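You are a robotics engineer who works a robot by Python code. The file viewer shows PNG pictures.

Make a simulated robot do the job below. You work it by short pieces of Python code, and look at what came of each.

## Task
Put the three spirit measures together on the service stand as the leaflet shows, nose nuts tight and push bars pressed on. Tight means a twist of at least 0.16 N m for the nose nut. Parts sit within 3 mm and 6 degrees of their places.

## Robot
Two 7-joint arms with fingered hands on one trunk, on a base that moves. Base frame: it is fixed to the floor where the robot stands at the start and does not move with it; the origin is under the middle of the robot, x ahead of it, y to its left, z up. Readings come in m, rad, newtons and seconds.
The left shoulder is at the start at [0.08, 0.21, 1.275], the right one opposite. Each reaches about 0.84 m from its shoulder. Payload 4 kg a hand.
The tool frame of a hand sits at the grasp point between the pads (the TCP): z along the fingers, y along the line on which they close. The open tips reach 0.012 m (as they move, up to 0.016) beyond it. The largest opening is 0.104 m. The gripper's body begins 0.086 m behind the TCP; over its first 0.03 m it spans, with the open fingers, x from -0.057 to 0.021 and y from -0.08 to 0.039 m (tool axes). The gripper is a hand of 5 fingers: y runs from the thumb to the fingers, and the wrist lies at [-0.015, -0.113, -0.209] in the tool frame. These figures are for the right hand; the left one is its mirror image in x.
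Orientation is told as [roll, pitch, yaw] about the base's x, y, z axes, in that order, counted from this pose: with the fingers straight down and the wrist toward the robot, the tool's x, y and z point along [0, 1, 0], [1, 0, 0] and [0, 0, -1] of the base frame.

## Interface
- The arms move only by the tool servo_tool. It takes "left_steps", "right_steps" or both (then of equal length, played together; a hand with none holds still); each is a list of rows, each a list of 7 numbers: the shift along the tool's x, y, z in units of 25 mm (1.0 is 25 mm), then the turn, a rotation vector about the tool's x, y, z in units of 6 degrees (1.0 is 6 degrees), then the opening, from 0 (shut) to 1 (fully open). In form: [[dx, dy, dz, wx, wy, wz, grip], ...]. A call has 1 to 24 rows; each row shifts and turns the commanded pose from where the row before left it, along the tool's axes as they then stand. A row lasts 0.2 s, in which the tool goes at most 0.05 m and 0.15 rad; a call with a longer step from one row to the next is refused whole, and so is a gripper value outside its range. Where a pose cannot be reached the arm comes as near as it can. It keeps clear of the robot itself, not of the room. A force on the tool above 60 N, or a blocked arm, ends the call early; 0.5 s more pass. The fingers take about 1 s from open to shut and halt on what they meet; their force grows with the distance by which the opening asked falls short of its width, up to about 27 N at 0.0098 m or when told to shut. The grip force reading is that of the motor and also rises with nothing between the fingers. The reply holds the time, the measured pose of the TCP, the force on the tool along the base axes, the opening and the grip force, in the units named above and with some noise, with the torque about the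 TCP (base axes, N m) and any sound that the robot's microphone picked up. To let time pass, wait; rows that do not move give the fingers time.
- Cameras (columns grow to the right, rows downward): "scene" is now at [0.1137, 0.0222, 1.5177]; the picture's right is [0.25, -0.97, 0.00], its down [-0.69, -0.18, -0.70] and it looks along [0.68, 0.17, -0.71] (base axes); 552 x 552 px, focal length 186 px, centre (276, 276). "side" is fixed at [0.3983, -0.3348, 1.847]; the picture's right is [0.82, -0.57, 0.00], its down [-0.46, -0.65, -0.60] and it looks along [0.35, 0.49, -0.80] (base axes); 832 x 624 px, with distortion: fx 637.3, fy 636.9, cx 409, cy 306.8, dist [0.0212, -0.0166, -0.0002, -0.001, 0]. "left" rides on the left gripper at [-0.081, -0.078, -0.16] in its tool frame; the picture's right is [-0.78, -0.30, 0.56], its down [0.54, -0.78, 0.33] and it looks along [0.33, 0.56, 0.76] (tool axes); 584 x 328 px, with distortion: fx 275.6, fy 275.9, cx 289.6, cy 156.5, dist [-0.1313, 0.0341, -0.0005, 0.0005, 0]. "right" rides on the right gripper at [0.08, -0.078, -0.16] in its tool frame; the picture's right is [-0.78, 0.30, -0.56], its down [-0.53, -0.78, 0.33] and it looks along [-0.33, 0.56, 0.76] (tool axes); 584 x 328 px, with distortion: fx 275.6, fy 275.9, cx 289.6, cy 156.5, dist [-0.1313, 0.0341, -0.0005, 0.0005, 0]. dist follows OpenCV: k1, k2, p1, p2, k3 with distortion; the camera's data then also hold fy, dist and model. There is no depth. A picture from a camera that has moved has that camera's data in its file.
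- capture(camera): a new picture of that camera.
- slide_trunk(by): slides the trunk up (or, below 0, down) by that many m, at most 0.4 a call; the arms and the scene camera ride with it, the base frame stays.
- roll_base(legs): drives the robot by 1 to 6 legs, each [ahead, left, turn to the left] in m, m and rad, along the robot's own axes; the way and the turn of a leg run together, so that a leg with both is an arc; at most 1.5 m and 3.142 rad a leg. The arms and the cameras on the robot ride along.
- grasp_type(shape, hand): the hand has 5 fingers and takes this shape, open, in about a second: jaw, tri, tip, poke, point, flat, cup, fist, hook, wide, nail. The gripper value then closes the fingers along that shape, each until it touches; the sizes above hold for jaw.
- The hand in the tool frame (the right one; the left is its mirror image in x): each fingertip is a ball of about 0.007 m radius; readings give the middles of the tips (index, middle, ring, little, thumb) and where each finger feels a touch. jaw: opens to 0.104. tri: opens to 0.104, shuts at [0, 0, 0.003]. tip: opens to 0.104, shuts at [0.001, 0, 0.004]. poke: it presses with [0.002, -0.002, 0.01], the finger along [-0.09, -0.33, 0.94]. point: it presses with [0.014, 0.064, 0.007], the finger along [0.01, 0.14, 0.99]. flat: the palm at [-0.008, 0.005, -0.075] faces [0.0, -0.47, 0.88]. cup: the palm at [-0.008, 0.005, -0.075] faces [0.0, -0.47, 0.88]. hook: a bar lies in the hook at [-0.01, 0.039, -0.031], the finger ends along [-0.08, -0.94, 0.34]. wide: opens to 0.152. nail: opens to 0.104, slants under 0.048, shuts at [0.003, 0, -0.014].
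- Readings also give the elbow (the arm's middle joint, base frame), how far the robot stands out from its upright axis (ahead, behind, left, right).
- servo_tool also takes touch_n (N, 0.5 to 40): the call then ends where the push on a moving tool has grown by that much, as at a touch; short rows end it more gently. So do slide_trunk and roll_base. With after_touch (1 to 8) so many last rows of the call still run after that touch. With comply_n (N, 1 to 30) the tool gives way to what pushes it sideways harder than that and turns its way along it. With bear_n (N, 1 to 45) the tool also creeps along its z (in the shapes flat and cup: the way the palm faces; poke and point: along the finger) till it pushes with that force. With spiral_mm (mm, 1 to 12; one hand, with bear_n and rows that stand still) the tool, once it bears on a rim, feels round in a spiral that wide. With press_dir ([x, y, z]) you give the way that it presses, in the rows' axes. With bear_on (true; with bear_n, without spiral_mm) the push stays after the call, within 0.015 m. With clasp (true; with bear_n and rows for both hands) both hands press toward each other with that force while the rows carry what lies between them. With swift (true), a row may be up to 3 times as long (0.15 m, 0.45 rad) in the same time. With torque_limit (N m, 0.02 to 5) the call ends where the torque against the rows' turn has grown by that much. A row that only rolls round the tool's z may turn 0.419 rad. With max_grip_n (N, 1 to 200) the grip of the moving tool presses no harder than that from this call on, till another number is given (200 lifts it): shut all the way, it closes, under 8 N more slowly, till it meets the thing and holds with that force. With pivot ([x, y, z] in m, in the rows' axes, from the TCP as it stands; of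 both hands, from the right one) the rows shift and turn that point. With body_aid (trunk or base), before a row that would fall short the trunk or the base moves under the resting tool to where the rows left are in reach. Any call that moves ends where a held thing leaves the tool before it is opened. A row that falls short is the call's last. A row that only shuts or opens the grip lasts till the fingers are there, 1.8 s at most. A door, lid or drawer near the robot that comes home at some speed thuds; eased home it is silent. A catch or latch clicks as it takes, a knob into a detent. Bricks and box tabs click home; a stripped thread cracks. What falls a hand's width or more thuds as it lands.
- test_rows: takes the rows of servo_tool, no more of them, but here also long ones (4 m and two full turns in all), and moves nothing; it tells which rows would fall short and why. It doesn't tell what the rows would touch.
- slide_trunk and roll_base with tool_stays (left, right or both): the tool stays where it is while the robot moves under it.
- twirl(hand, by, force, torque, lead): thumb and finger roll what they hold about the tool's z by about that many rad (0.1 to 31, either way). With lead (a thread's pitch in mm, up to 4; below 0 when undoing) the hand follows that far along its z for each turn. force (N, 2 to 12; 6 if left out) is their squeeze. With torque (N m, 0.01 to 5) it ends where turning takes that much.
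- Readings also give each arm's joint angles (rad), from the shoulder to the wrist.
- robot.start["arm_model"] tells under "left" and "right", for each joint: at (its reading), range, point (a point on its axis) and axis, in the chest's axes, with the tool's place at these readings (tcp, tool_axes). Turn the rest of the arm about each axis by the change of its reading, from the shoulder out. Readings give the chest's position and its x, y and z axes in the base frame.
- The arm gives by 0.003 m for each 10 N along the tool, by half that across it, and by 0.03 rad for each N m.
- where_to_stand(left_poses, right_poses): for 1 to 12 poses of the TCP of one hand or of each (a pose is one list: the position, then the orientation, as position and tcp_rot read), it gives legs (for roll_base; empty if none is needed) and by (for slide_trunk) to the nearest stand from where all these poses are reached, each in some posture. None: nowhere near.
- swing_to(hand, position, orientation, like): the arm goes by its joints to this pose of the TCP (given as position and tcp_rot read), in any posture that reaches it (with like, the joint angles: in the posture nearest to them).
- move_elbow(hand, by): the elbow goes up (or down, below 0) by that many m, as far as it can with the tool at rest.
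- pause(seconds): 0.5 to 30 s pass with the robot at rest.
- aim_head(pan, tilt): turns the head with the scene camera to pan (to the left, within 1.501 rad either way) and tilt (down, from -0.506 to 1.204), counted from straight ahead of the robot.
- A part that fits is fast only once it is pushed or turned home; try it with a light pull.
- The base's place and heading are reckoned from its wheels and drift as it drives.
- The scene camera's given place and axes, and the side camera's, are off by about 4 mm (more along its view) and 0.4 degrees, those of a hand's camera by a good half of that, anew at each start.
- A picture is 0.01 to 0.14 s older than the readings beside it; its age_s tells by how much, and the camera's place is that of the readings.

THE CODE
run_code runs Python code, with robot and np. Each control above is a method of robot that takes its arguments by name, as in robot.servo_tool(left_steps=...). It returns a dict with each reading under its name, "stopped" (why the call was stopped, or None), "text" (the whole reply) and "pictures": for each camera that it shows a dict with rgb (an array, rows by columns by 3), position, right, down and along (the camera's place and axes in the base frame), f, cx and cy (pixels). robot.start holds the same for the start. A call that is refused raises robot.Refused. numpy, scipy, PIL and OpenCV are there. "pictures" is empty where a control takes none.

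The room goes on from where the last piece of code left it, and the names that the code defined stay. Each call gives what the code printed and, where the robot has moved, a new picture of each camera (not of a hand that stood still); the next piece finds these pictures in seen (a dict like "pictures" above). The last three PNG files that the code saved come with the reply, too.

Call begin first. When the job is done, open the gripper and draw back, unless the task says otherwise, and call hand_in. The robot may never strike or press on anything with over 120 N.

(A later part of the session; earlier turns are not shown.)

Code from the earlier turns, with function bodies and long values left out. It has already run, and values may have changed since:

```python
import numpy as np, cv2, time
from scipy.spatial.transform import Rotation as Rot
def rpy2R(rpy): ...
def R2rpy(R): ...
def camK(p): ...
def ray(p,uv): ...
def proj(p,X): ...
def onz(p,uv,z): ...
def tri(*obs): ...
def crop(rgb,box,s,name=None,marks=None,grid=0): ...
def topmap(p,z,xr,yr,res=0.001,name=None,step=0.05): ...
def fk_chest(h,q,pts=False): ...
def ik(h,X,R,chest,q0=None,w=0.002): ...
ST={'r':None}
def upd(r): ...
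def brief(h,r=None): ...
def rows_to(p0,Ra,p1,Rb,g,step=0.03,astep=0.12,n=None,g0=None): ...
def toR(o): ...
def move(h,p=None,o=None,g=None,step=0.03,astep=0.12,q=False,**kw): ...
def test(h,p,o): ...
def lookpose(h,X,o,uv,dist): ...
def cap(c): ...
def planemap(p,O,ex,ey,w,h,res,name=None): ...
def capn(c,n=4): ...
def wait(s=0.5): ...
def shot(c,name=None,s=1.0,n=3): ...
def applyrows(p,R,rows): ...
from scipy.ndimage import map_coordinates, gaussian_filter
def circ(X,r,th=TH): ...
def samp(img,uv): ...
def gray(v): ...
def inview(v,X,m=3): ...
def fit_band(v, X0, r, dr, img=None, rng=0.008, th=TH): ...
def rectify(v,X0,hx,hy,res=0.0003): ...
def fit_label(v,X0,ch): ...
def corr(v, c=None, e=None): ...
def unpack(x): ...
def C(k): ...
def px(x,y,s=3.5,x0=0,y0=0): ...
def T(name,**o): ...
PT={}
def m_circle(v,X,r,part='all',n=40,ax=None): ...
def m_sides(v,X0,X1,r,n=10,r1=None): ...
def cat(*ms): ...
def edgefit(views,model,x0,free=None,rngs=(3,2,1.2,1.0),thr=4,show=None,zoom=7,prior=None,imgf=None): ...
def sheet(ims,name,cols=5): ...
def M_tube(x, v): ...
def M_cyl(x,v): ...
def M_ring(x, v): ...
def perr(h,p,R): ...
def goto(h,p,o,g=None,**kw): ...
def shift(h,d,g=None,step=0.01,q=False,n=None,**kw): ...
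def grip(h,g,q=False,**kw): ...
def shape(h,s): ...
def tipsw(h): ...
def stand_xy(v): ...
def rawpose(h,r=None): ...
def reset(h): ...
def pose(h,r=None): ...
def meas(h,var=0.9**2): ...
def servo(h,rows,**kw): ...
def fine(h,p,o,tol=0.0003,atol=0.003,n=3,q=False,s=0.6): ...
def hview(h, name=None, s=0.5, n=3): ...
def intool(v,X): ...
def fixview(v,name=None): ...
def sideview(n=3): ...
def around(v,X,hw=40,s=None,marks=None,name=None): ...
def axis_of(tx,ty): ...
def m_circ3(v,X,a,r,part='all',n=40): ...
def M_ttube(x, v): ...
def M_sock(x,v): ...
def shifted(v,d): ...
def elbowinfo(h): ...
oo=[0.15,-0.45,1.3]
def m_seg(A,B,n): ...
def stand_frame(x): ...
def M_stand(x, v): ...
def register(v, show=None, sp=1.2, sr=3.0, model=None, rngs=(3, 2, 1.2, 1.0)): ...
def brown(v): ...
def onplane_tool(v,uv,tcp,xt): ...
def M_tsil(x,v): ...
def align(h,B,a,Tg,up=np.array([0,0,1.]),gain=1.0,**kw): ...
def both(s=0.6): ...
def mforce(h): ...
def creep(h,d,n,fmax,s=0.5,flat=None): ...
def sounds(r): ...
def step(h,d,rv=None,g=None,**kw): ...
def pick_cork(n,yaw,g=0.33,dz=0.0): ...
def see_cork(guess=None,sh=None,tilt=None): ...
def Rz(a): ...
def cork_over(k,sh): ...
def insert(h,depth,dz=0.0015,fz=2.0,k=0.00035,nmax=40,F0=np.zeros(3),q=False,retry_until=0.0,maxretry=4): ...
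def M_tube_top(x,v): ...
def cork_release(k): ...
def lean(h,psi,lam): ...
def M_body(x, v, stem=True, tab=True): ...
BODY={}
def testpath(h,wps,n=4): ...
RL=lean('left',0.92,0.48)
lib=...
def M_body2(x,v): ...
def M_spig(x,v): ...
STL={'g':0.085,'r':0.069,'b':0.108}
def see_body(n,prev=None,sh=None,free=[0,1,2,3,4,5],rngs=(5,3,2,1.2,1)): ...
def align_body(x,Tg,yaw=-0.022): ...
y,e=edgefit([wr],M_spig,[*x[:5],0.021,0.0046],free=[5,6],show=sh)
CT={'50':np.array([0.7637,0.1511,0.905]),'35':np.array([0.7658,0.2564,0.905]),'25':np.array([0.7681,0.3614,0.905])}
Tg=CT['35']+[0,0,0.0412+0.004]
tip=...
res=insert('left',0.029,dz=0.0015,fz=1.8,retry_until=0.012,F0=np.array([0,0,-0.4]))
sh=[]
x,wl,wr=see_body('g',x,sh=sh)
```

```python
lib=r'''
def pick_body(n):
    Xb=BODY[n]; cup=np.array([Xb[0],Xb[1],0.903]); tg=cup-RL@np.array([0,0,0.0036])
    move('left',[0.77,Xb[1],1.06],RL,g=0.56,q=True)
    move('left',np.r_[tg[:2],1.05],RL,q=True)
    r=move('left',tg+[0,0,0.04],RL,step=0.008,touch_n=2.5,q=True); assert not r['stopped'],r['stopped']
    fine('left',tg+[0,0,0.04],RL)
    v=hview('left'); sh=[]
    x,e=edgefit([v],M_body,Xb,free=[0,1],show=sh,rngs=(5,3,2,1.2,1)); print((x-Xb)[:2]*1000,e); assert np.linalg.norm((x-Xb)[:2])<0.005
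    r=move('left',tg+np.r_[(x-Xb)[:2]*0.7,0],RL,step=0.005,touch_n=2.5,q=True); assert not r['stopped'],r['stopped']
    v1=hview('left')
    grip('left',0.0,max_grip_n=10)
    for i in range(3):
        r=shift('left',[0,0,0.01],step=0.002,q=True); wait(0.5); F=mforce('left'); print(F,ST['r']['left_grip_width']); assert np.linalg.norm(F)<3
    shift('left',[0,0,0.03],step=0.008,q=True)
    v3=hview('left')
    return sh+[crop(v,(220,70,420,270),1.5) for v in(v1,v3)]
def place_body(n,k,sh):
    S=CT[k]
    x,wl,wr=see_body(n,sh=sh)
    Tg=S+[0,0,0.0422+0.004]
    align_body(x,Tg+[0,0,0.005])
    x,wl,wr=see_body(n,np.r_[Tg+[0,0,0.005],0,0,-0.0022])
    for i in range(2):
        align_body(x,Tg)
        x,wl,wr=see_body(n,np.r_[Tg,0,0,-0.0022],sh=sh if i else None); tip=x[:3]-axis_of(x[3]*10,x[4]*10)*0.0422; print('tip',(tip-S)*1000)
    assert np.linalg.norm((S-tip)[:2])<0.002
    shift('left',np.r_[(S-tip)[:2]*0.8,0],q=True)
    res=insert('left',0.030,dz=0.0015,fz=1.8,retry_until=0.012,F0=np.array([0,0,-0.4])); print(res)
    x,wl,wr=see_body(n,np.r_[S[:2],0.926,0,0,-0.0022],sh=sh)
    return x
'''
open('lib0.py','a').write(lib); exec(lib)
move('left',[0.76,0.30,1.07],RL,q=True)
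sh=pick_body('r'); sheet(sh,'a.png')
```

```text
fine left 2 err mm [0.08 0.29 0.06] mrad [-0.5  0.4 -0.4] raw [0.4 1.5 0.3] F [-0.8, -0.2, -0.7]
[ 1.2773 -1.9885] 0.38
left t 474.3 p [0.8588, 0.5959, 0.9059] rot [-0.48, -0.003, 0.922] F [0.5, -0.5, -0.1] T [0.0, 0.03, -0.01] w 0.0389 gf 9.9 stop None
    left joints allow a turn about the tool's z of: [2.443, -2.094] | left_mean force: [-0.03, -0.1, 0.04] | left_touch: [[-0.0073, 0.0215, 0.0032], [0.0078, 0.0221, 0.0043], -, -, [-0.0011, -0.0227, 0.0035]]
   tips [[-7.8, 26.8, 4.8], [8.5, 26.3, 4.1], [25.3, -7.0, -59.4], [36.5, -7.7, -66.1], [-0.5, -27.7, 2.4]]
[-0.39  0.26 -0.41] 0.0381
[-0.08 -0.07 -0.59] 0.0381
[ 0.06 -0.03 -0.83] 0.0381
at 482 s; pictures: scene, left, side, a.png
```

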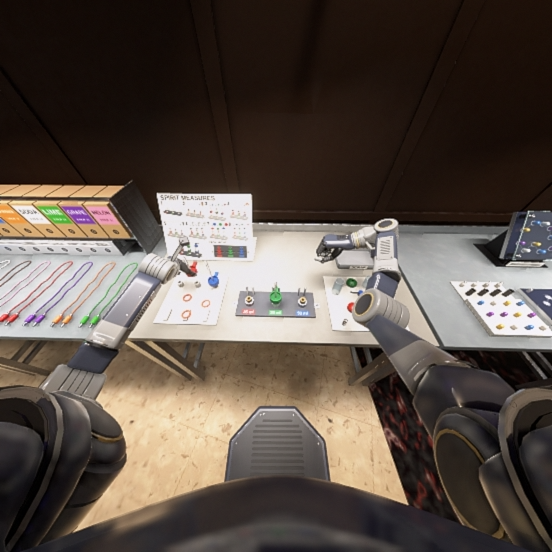

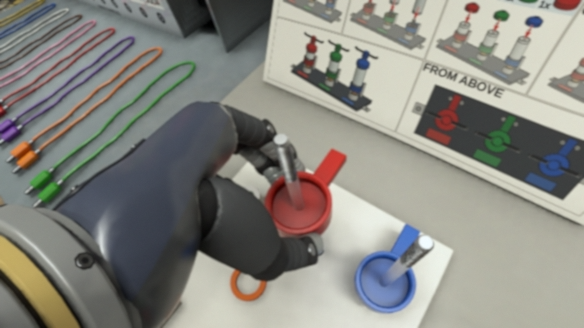

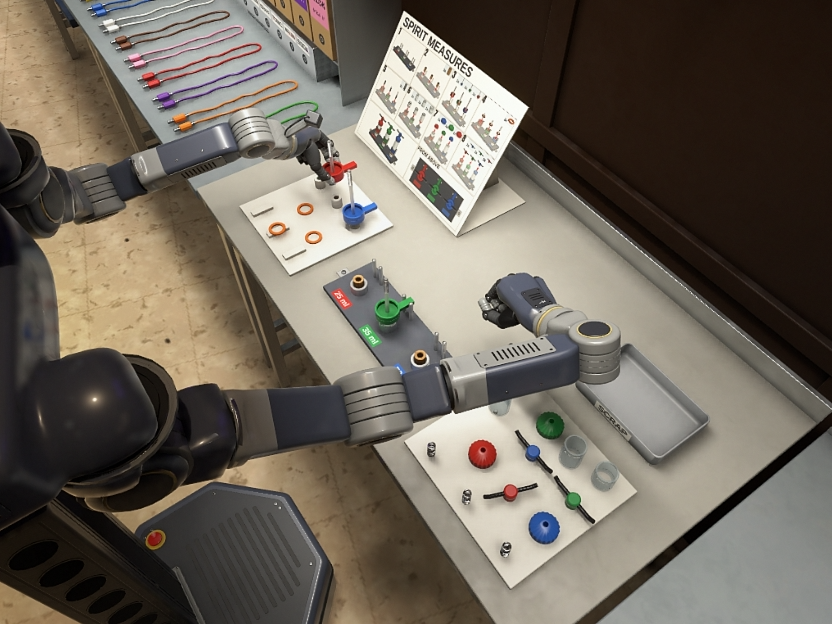

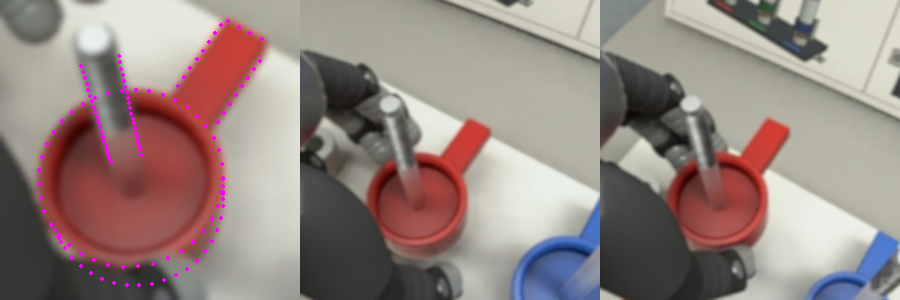

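```python
move('left',[0.76,0.596,1.0],RL,q=True,step=0.02)
move('right',[0.895,0.20,1.015],oo,q=True); elbowinfo('right')
r=move('left',[0.768,0.3614,0.98],RL,step=0.02,q=True); elbowinfo('left')
sh=[]; x=place_body('r','25',sh); sheet(sh,'a.png',cols=6)
```

```text
right elbow [0.5888, 0.0541, 1.1362] q [-0.031, 1.138, 0.421, 0.466, 0.723, -1.581, -1.433]
left elbow [0.4746, 0.5803, 1.0455] q [0.579, 0.705, -1.361, 1.841, -0.035, -1.681, 1.909]
body [0.771  0.3596 0.9852] tilt/yaw deg [-0.  -0.2 -0.8] 0.38 reg (array([-0.1,  0.6,  0.9,  0.7,  1. , -0.2]), 0.21) (array([ 0.9, -0.3, -1.2,  5.7, -0.2,  1.7]), 0.36)
body [0.7667 0.3622 0.9562] tilt/yaw deg [ 0.7 -1.1 -1.8] 0.37 reg (array([-0.8,  1.2,  0.6, -0.2, -0.1,  1.1]), 0.19) (array([ 0.9, -0.2, -1.1,  6. , -0.1,  2. ]), 0.36)
body [0.7675 0.361  0.9509] tilt/yaw deg [-0.3 -0.6 -1.4] 0.38 reg (array([-1.2,  1.1,  0.5, -0.9,  0.3,  1.5]), 0.22) (array([ 0.9, -0.1, -1.1,  5.3, -0.6,  2.5]), 0.36)
tip [-0.3835  0.0635  3.7499]
body [0.7687 0.3619 0.9517] tilt/yaw deg [-0.3  0.3 -0.6] 0.38 reg (array([-0.7,  1.2,  0.7, -0.3, -0.9,  0.3]), 0.18) (array([ 0.9, -0.1, -1.2,  6. , -0.6,  2.3]), 0.36)
tip [0.8476 0.2964 4.5272]
0 done 0.0 z 0.9470 F [-0.1  0.1 -0.5]
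1 done 1.5 z 0.9455 F [ 0.2 -0.2 -0.6]
2 done 3.0 z 0.9445 F [ 0.1  0.1 -0.1]
3 done 4.5 z 0.9424 F [-0.1 -0.4 -0.2]
4 done 6.0 z 0.9402 F [-0.  -0.  -0.2]
5 done 7.5 z 0.9395 F [ 0.1  0.3 -0.2]
6 done 9.0 z 0.9382 F [-0.2  0.1 -0.2]
7 done 10.5 z 0.9358 F [-0.3  0.2 -0.3]
8 done 12.0 z 0.9351 F [ 0.1 -0.1 -0.4]
9 done 13.5 z 0.9322 F [0.5 0.1 0.2]
10 done 15.0 z 0.9319 F [-0.2  0.2  0.2]
11 done 16.5 z 0.9300 F [-0.  -0.   0.2]
12 done 18.0 z 0.9298 F [ 0.2 -0.1  0. ]
13 done 19.5 z 0.9282 F [0.2 0.  0. ]
14 done 21.0 z 0.9256 F [1.2 1.7 0.1]
15 done 22.5 z 0.9242 F [0.7 0.4 0.3]
16 done 24.0 z 0.9225 F [0.6 1.1 0.1]
17 done 25.5 z 0.9229 F [ 0.4  0.7 -0.3]
18 done 27.0 z 0.9199 F [0.4 0.4 1. ]
19 done 28.5 z 0.9195 F [0.4 0.2 3.2]
('force', 0.028500000000000008)
body [0.7681 0.3614 0.9259] tilt/yaw deg [ 0.6  0.3 -0.4] 0.37 reg (array([-1.3,  0. ,  1.8,  0.3, -0.4,  1.4]), 0.17) (array([ 0.8, -0.1, -1. ,  4.9, -0. ,  2.4]), 0.36)
at 514 s; pictures: scene, right, left, side, a.png
```

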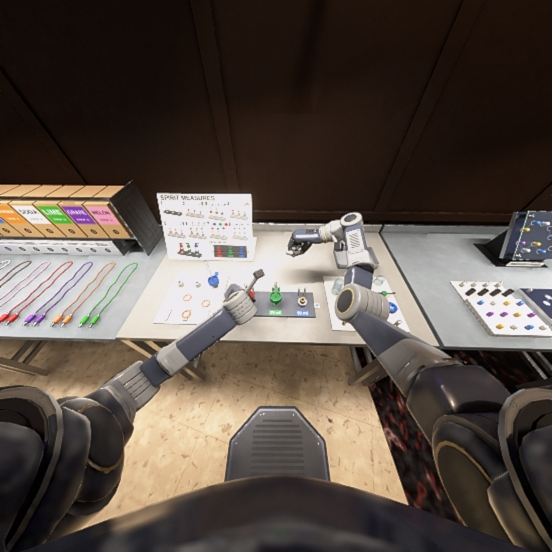

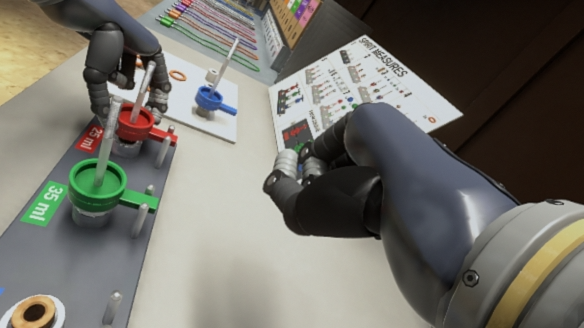

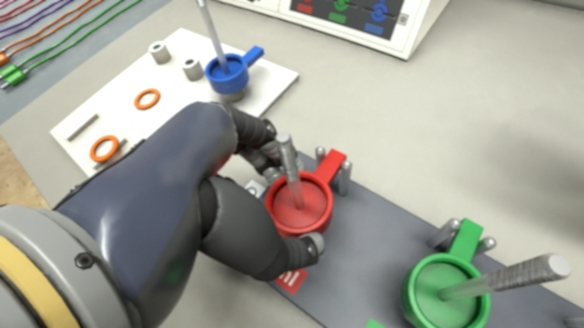

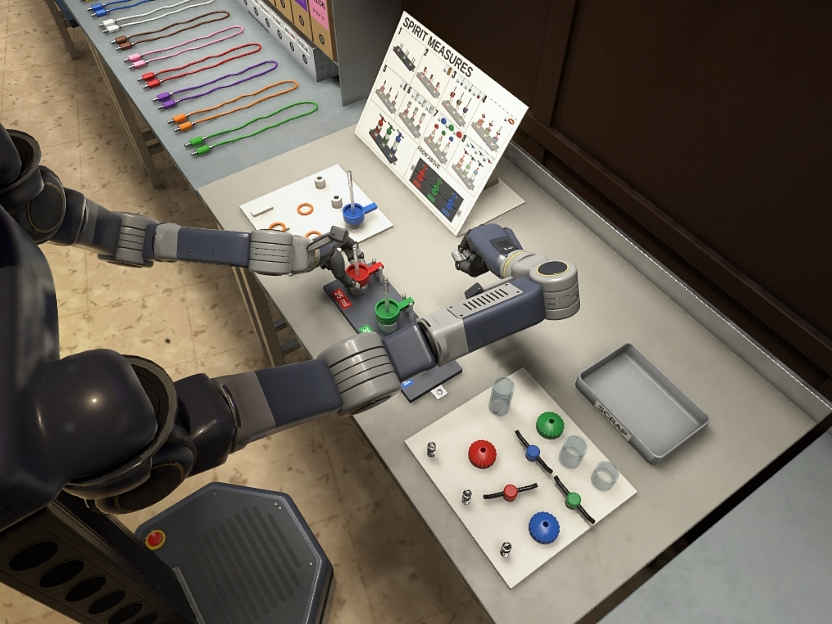

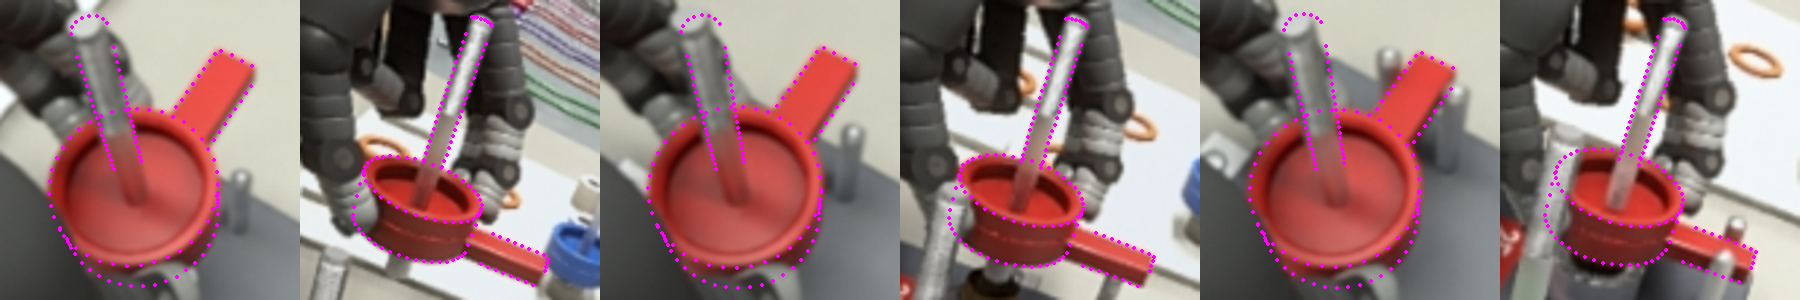

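```python
creep('left',[0,0,-0.001],2,5.5)
step('left',[0,0,0.003]); wait(0.5); print(mforce('left'))
grip('left',0.54,q=True)
r=shift('left',[0,0,0.10],step=0.008,touch_n=3,q=True); assert not r['stopped']
x,wl,wr=see_body('r',x); BODY['r2']=x
move('right',[0.87,0.0,1.015],oo,q=True); elbowinfo('right')
move('left',[0.76,0.40,1.06],RL,q=True)
sh=pick_body('b'); sheet(sh,'a.png')
```

```text
0 raw [0.7663 0.3626 0.9204] F [0.22 0.11 4.67] T [0.05, -0.03, -0.02] w 0.0386 [] 
1 raw [0.7664 0.3626 0.92  ] F [ 0.35 -0.24  6.43] T [0.04, -0.05, -0.01] w 0.0391 [] 
[-0.31 -0.19  2.53]
body [0.7679 0.3606 0.9255] tilt/yaw deg [-0.1 -0.1 -0.1] 0.38 reg (array([-1. ,  0.3, -0.6,  0.3,  0.8,  0.5]), 0.16) (array([ 1. , -0.1, -1.1,  4.1,  0.3,  1.8]), 0.37)
right elbow [0.5923, -0.0663, 1.1823] q [0.403, 1.319, 0.379, 0.087, 0.682, -1.752, -1.716]
fine left 2 err mm [0.05 0.01 0.18] mrad [-0.4  0.3 -0.7] raw [0.2 0.  0.8] F [-0.4, -0.3, 0.3]
[ 1.0214 -2.1656] 0.35
left t 540.8 p [0.8559, 0.5204, 0.9054] rot [-0.479, -0.003, 0.914] F [0.7, 1.1, 0.5] T [0.04, -0.03, -0.05] w 0.0381 gf 10.1 stop None
    left joints allow a turn about the tool's z of: [6.283, -2.443] | left_mean force: [0.32, 0.16, -0.07] | left_touch: [[-0.0079, 0.0216, 0.0045], [0.0081, 0.0217, 0.0044], -, -, [-0.0008, -0.0233, 0.0031]]
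   tips [[-8.4, 26.3, 3.9], [7.0, 25.9, 4.1], [25.4, -7.5, -61.3], [36.5, -7.7, -65.5], [0.5, -28.7, 3.3]]
[-0.09 -0.36 -0.65] 0.0386
[-0.1   0.   -0.56] 0.0386
[ 0.07 -0.11 -0.43] 0.0386
at 548 s; pictures: scene, right, left, side, a.png
```

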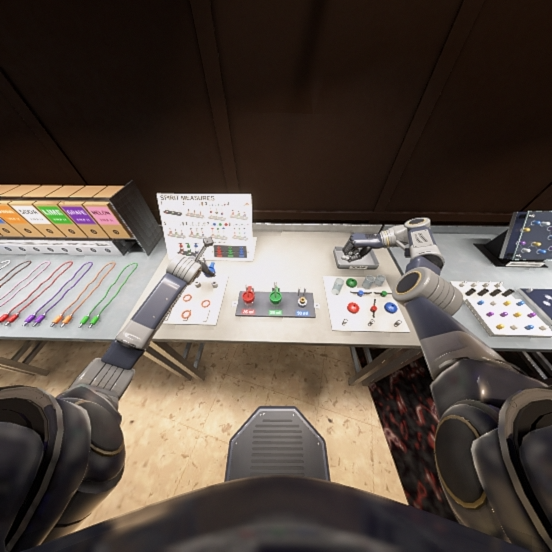

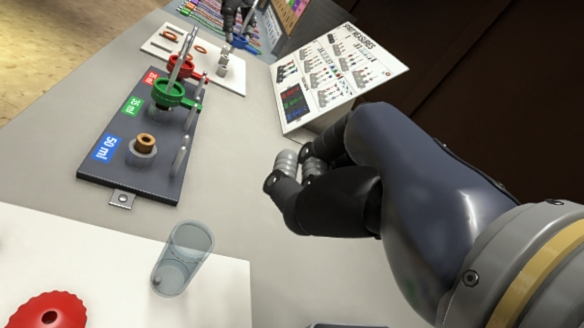

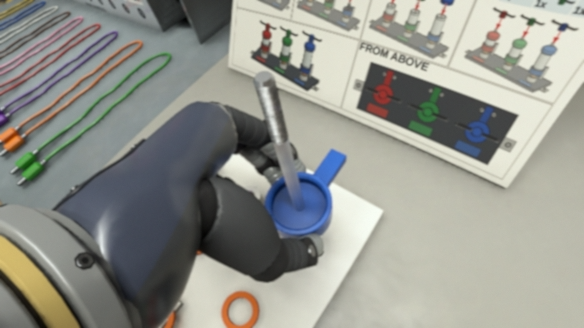

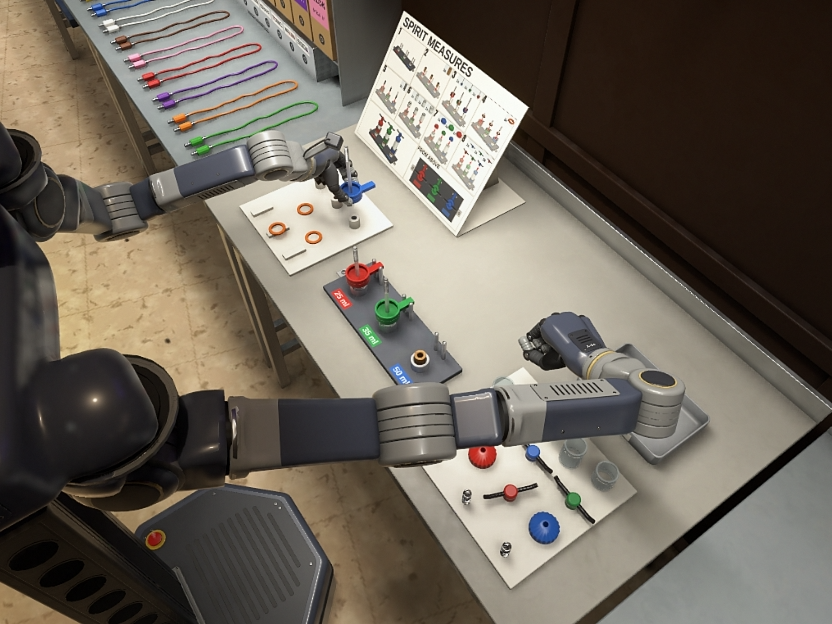

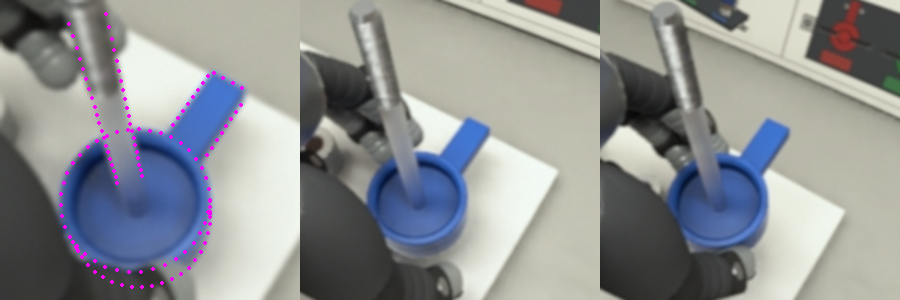

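```python
testpath('left',[([0.80,0.48,1.075],RL),([0.764,0.151,1.075],RL),([0.764,0.151,0.92],RL)],n=6)
move('left',[0.84,0.51,1.075],RL,q=True,step=0.02)
r=move('left',[0.764,0.151,1.075],RL,step=0.02); elbowinfo('left')
r=move('left',[0.764,0.151,0.985],RL,step=0.008,touch_n=2.5); elbowinfo('left')
crop(sideview(),(290,230,470,400),5,'a.png')
```

```text
every row is in reach
left t 554.5 p [0.7639, 0.1502, 1.0781] rot [-0.478, 0.001, 0.924] F [1.3, 0.3, -0.1] T [0.0, 0.0, -0.05] w 0.0372 gf 10.1 stop None
    left joints allow a turn about the tool's z of: [2.269, -0.698] | left_touch: [[-0.0086, 0.0207, 0.0048], [0.0079, 0.0212, 0.0039], -, -, [-0.0009, -0.0241, 0.0026]]
left elbow [0.5883, 0.4045, 1.1427] q [-0.271, 1.136, -1.075, 1.401, 0.169, -2.004, 2.192]
left t 558.7 p [0.7611, 0.1514, 0.9836] rot [-0.478, 0.001, 0.924] F [-0.7, -0.2, 0.0] T [0.03, -0.02, 0.01] w 0.0383 gf 10.3 stop None
    left joints allow a turn about the tool's z of: [6.283, -1.047] | left_touch: [[-0.0088, 0.0205, 0.0048], [0.0075, 0.0211, 0.0045], -, -, [-0.0006, -0.024, 0.0033]]
left elbow [0.5633, 0.4225, 1.1026] q [-0.237, 0.969, -1.187, 1.339, 0.087, -1.829, 2.299]
at 559 s; pictures: scene, left, side, a.png
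```

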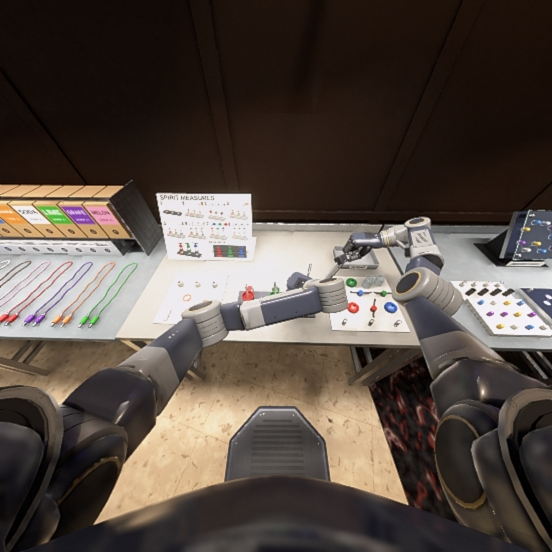

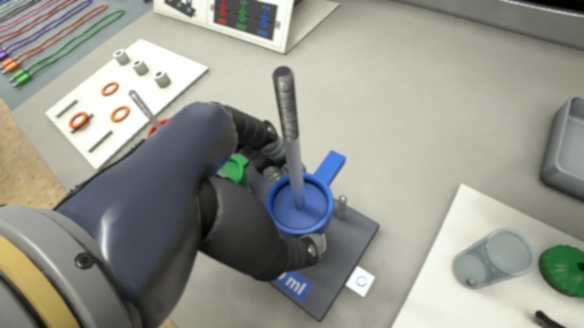

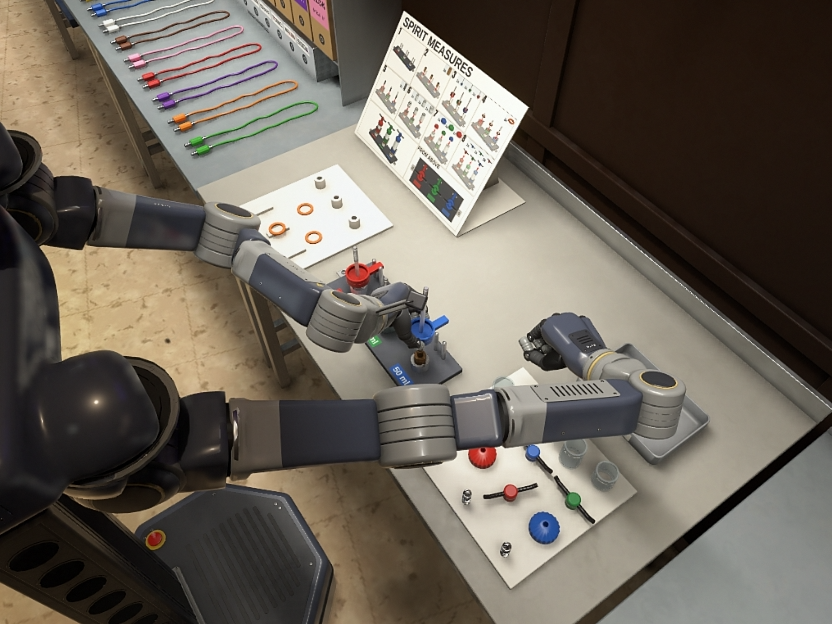

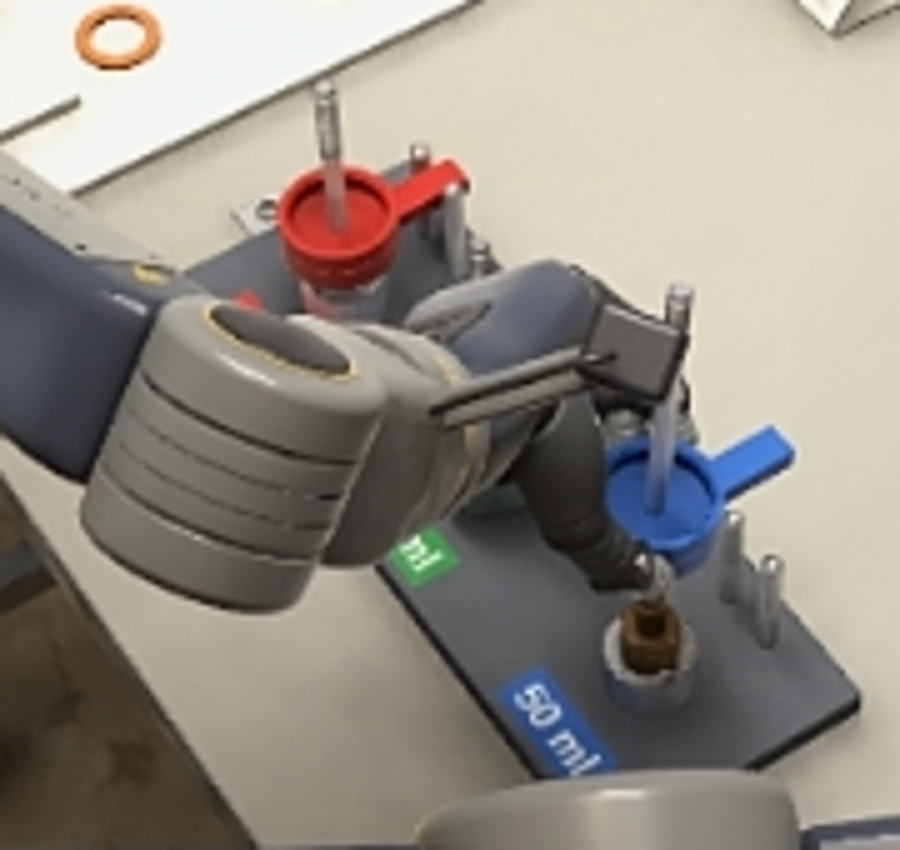

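```python
grip('left',0.0,max_grip_n=14)
wl,wr=both(); p,R=pose('left'); c=p+R@[0,0,0.0036]+[0,0,0.009]
top=onz(wl,(283,74),c[2]+0.107); t=(top-c)[:2]/0.107; print(np.degrees(t))
sh=[]; x,wl,wr=see_body('b',np.r_[c,t/10,-0.0022],sh=sh); sheet(sh+[around(wr,c,70)],'a.png')
```

```text
left t 559.3 p [0.7614, 0.1513, 0.9838] rot [-0.478, 0.001, 0.924] F [-0.7, -0.3, -0.1] T [0.02, -0.03, -0.01] w 0.037 gf 14.2 stop None
    left joints allow a turn about the tool's z of: [6.283, -1.047] | left_mean force: [0.13, 0.16, -0.67] | left_touch: [[-0.0083, 0.0204, 0.0047], [0.008, 0.0211, 0.0041], -, -, [0.0003, -0.0244, 0.0027]]
   tips [[-9.6, 25.2, 3.7], [8.9, 26.3, 3.9], [24.8, -4.5, -65.4], [36.7, -6.5, -70.4], [0.5, -28.7, 3.3]]
[ 2.4691 -2.8055]
body [0.7642 0.1504 0.9899] tilt/yaw deg [ 1.  -1.3 -0.1] 0.38 reg (array([-0.2,  1.7,  0.1,  1.4,  0.8,  5.1]), 0.19) (array([ 0.1,  1. , -0.2, -2.3, -0.1,  0.1]), 0.41)
at 561 s; pictures: scene, side, a.png
```

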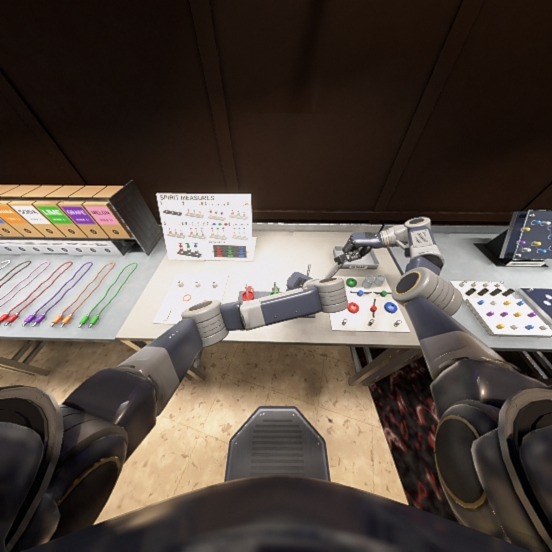

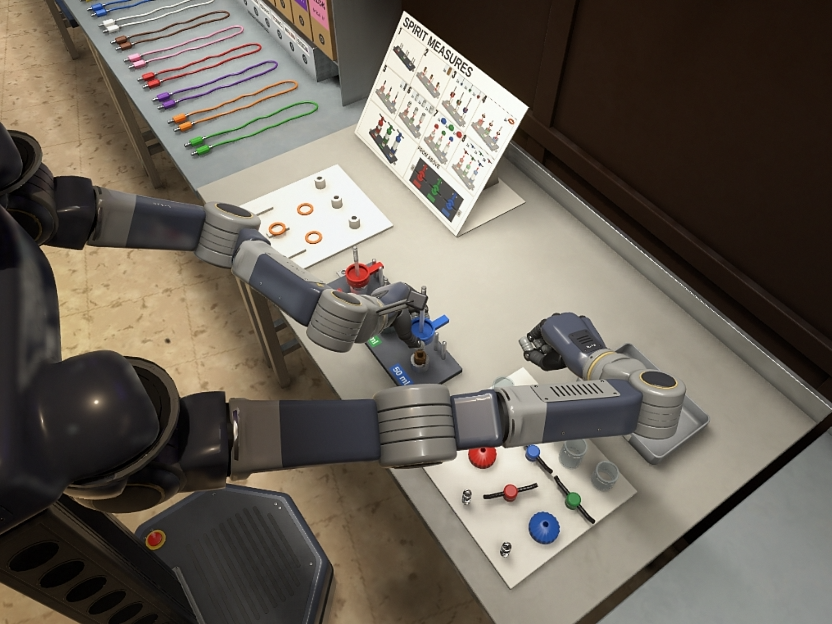

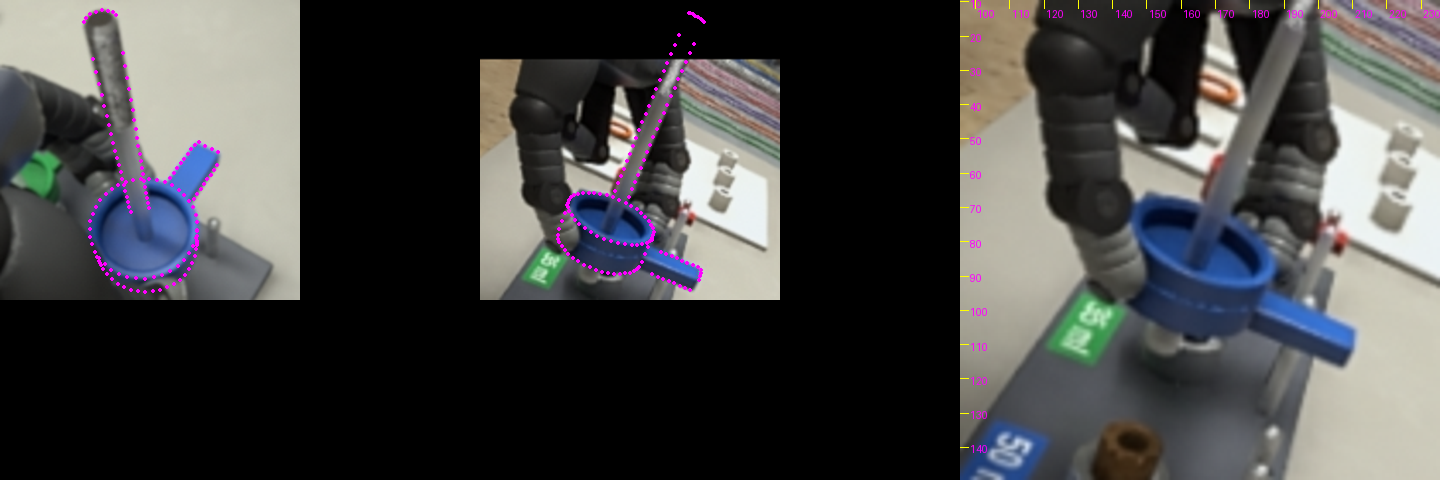

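```python
r=shift('left',[0,0,-0.028],step=0.005,touch_n=2.5); assert not r['stopped']
S=CT['50']; Tg=S+[0,0,0.0462]
x[2]-=0.028
x,wl,wr=see_body('b',x); sh=[]
for i in range(3):
    align_body(x,Tg)
    x,wl,wr=see_body('b',np.r_[Tg,0,0,-0.0022],sh=sh if i==2 else None); tip=x[:3]-axis_of(x[3]*10,x[4]*10)*0.0422; print('tip',(tip-S)*1000)
assert np.linalg.norm((S-tip)[:2])<0.002
shift('left',np.r_[(S-tip)[:2]*0.8,0],q=True)
res=insert('left',0.030,dz=0.0015,fz=1.8,retry_until=0.012,F0=np.array([0,0,-0.5])); print(res)
x,wl,wr=see_body('b',np.r_[S[:2],0.926,0,0,-0.0022],sh=sh); sheet(sh,'a.png')
```

```text
left t 562.1 p [0.7639, 0.1508, 0.9554] rot [-0.476, -0.001, 0.924] F [0.1, -0.4, -0.5] T [-0.02, -0.04, -0.03] w 0.0367 gf 13.7 stop None
    left joints allow a turn about the tool's z of: [6.283, -1.396] | left_touch: [[-0.0086, 0.0211, 0.0029], [0.0083, 0.0207, 0.004], -, -, [0.0, -0.0235, 0.0026]]
body [0.7648 0.1501 0.9635] tilt/yaw deg [ 0.7 -2.3 -0.8] 0.39 reg (array([ 0. ,  2.1,  1.3,  3.4, -0.1,  5.8]), 0.22) (array([ 0.2,  1.4,  0. , -0.9, -0.1,  1.3]), 0.35)
body [0.7642 0.1498 0.9523] tilt/yaw deg [-0.2 -0.  -4.1] 0.44 reg (array([-0.6,  0.6, -3.4,  9.9,  0.9, -0.3]), 0.3) (array([ 0.5,  1.6,  0.5, -2.1,  0. ,  3.3]), 0.38)
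tip [ 0.6656 -1.2943  5.071 ]
body [0.762  0.1504 0.9509] tilt/yaw deg [-0.6 -0.3  0.6] 0.44 reg (array([-1. ,  0.3,  0.6, -0.3, -1. , -0.1]), 0.25) (array([ 0.7,  1.3,  0.2, -0.4, -0.1,  3.9]), 0.37)
tip [-1.2076 -0.4661  3.6549]
body [0.7642 0.1535 0.9503] tilt/yaw deg [1.3 1.1 1. ] 0.37 reg (array([-0.1,  2.6, -0. , -6.4, -1.4,  1.2]), 0.26) (array([-0. ,  0.6, -0.1, -1.6, -2.5,  2.2]), 0.41)
tip [-0.4525  1.5709  3.1463]
0 done 0.0 z 0.9430 F [-0.1 -0.1 -0.6]
1 done 1.5 z 0.9421 F [ 0.3 -0.3 -0.2]
2 done 3.0 z 0.9422 F [ 0.2  0.3 -0.3]
3 done 4.5 z 0.9406 F [0.2 0.8 0.6]
4 done 6.0 z 0.9374 F [ 0.2  0.1 -0.5]
5 done 7.5 z 0.9356 F [-0.3  0.2 -0.1]
6 done 9.0 z 0.9336 F [-0.2  0.   0. ]
7 done 10.5 z 0.9324 F [-0.3  0.2 -0.1]
8 done 12.0 z 0.9317 F [-0.2  0.2  0.3]
9 done 13.5 z 0.9307 F [-0.3 -0.3  0.8]
10 done 15.0 z 0.9279 F [ 0.2 -0.2  0.3]
11 done 16.5 z 0.9260 F [ 0.4 -0.1  0.2]
12 done 18.0 z 0.9246 F [-0.  -0.1  0.5]
13 done 19.5 z 0.9229 F [0.2 0.4 0.1]
14 done 21.0 z 0.9228 F [0.1 0.1 0.3]
15 done 22.5 z 0.9216 F [-0.2  0.3  0.3]
16 done 24.0 z 0.9204 F [-0.  -0.9  2.7]
17 done 24.0 z 0.9204 F [-0.2 -1.   2.8]
('force', 0.024000000000000004)
body [0.765  0.1502 0.9266] tilt/yaw deg [0.6 1.3 2.7] 0.44 reg (array([-0.5, -0.1,  1.9,  0.1, -0.2,  1. ]), 0.21) (array([-0.1,  1.3, -0.5,  0.3, -0.5,  0.8]), 0.36)
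at 586 s; pictures: scene, left, side, a.png
```

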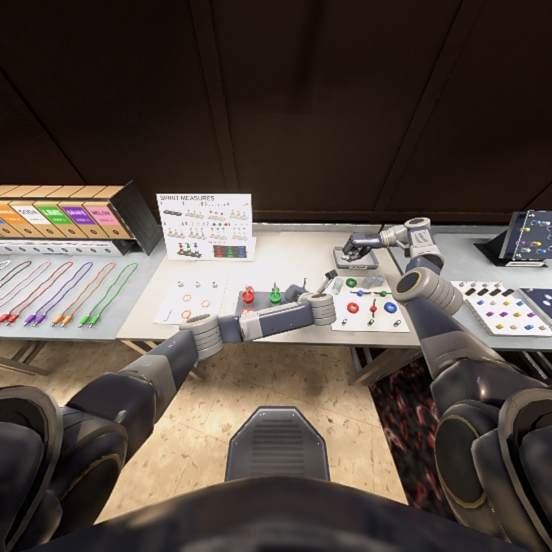

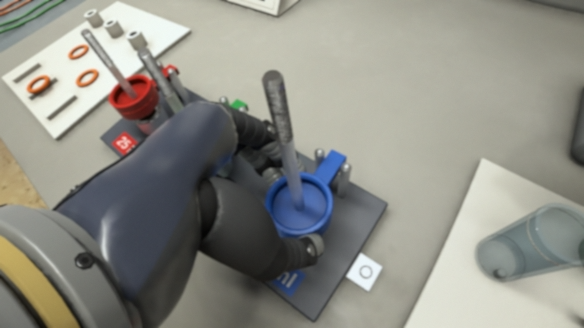

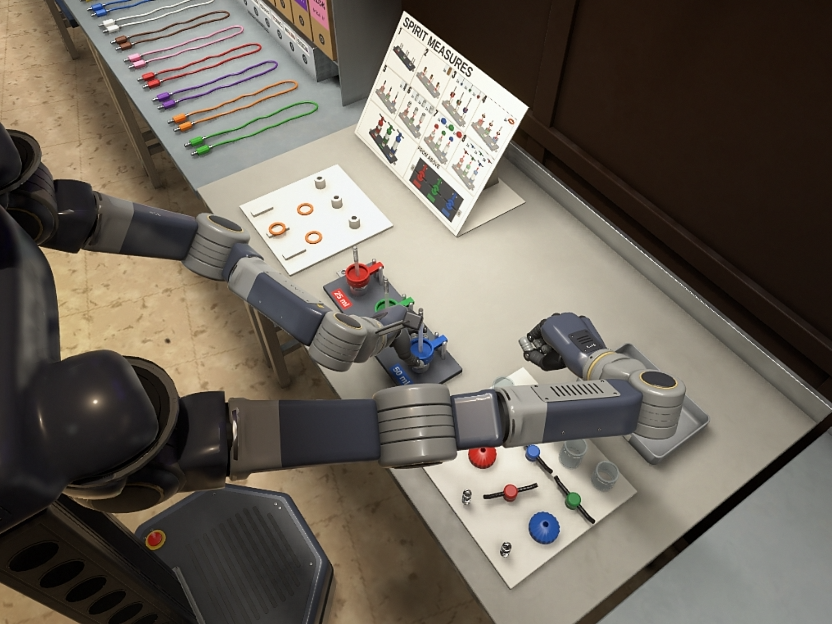

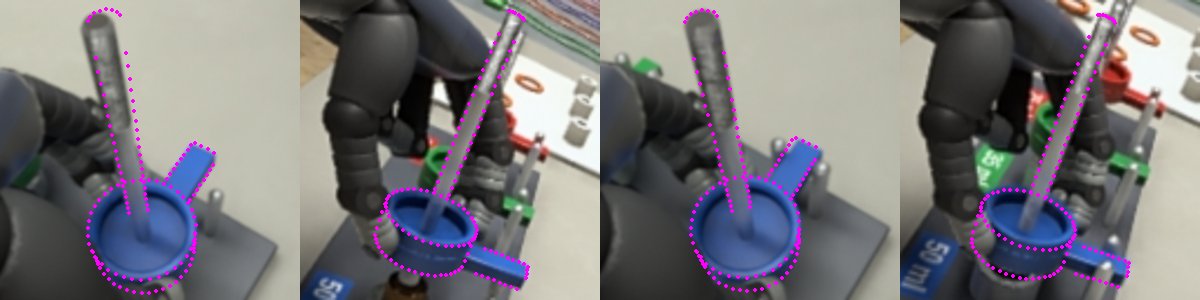

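```python
creep('left',[0,-0.0002,-0.001],2,5.5)
step('left',[0,0,0.003]); wait(0.5); print(mforce('left'))
grip('left',0.52,q=True)
r=shift('left',[0,0,0.135],step=0.008,touch_n=2.5); assert not r['stopped']
move('left',[0.70,0.36,1.08],lean('left',0.3,0.1),q=True)
move('left',[0.74,0.46,1.06],[0,0,-0.3],q=True)
wl,wr=both(); sh=[]
for n,k in(('r','25'),('g','35'),('b','50')):
    x,e=edgefit([wl,wr],M_body2,[*CT[k][:2],0.926,0,0,-0.0022,STL[n],0.0545,0.0065,0.0107,0.008],free=[0,1,2,3,4,5],show=sh,rngs=(4,3,2,1.2,1)); print(n,x[:3],np.degrees(x[3:6]*10).round(1),e); BODY[n+'2']=x
sheet(sh,'a.png',cols=6)
```

```text
0 raw [0.7635 0.1526 0.9201] F [-0.08 -0.54  3.98] T [0.04, -0.06, -0.06] w 0.0375 [] 
1 raw [0.7644 0.1528 0.92  ] F [-1.09 -0.42  5.96] T [0.03, -0.03, -0.02] w 0.0376 [] 
[-0.45 -0.47  1.48]
left t 595.9 p [0.7639, 0.1517, 1.0557] rot [-0.508, 0.037, 0.927] F [0.3, 1.2, -0.1] T [-0.02, 0.0, 0.02] w 0.0539 gf 0.0 stop None
    left joints allow a turn about the tool's z of: [4.189, -0.873]
r [0.7677 0.3601 0.9255] [-0.8  0.5 -0.2] 0.43
g [0.7661 0.2563 0.9258] [-0.  -0.4 -2.2] 0.38
b [0.7645 0.1504 0.9253] [-0.4 -0.6 -0.2] 0.32
at 601 s; pictures: scene, left, side, a.png
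```

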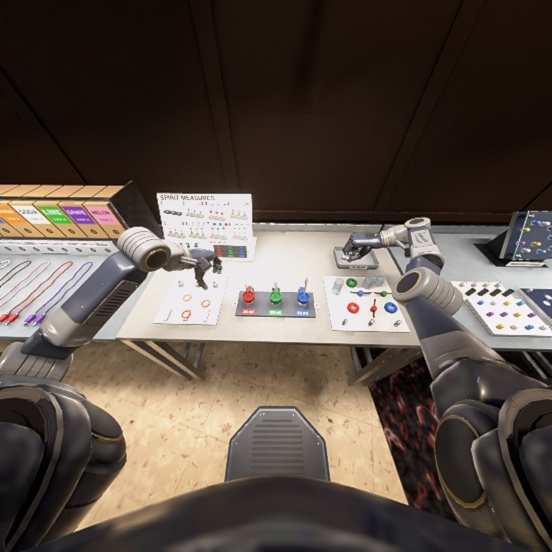

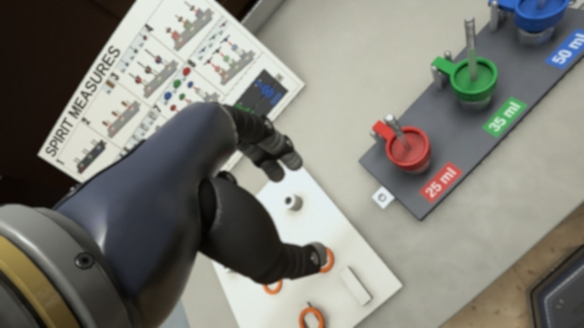

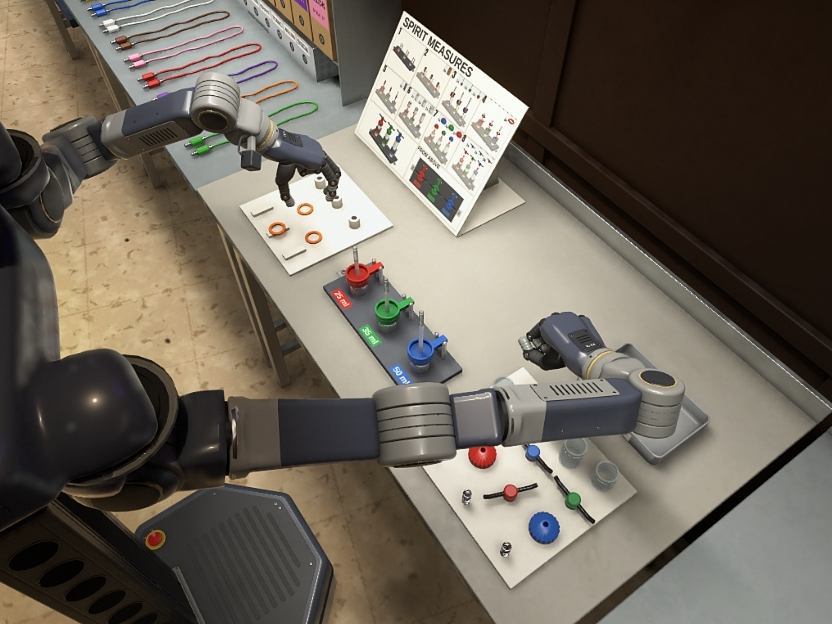

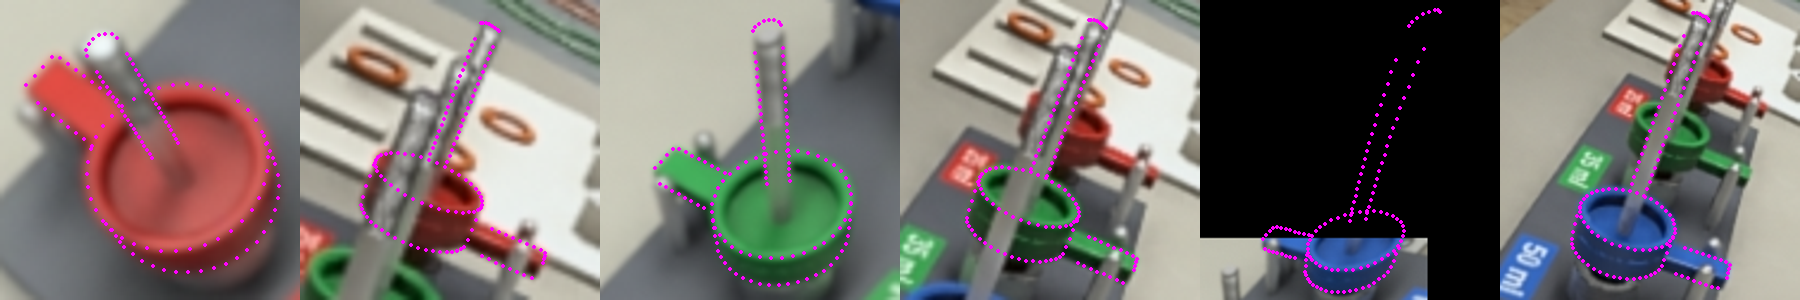

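```python
lib=r'''
def orange(v):
    f=v['rgb'].astype(float); s=(f[...,0]-f[...,2])/(f.sum(2)+30)*400
    return np.stack([gaussian_filter(s,0.5)])
def M_tring(x,v): # mid-plane centre, tilt/10 x2, r, rin, thickness
    c=np.array(x[:3]);a=axis_of(x[3]*10,x[4]*10);t=c+a*x[7]/2;b=c-a*x[7]/2
    return cat(m_circ3(v,t,a,x[5],'back'),m_circ3(v,b,a,x[5],'front'),m_circ3(v,t,a,x[6],'front'),m_circ3(v,b,a,x[6],'back'))
RING=[0.0179,0.0118,0.003]
'''
open('lib0.py','a').write(lib); exec(lib)
sh=[]
def M_cup(x,v):
    t=np.array(x[:3]); return cat(m_circle(v,t,x[3]),m_circle(v,t-[0,0,x[4]],x[3],'back'))
x,e=edgefit([C('r2'),C('r4'),C('r5')],M_cup,[*BODY['g'][:3],0.0187,0.008],free=[0,1,2,3,4],show=sh,rngs=(1.2,1,1)); print(x,e)
shape('left','tip'); grip('left',0.46,q=True)
X=PT['R3f']; ctr=np.array([X[0],X[1],0.8780]); tg=ctr-RL@np.array([0,0,0.0036])
move('left',tg+[0,0,0.10],RL,q=True)
goto('left',tg+[0,0,0.03],RL,step=0.015); elbowinfo('left')
v=hview('left')
x,e=edgefit([v],M_tring,[*ctr,0,0,*RING],free=[0,1],show=sh,imgf=orange,rngs=(5,3,2,1.2)); print((x[:3]-ctr)*1000,e)
sheet(sh,'a.png')
```

```text
[0.8591 0.6695 0.9126 0.019  0.0088] 0.35
fine left 2 err mm [-0.08 -0.13 -0.27] mrad [-0.1 -0.2  0.4] raw [-0.4 -0.6 -1.3] F [1.0, -0.7, 0.1]
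left elbow [0.262, 0.623, 1.0336] q [1.82, 0.616, -1.813, 1.901, 0.192, -1.023, 1.306]
[1.1912 0.0007 0.    ] 0.61
at 611 s; pictures: scene, left, side, a.png
```

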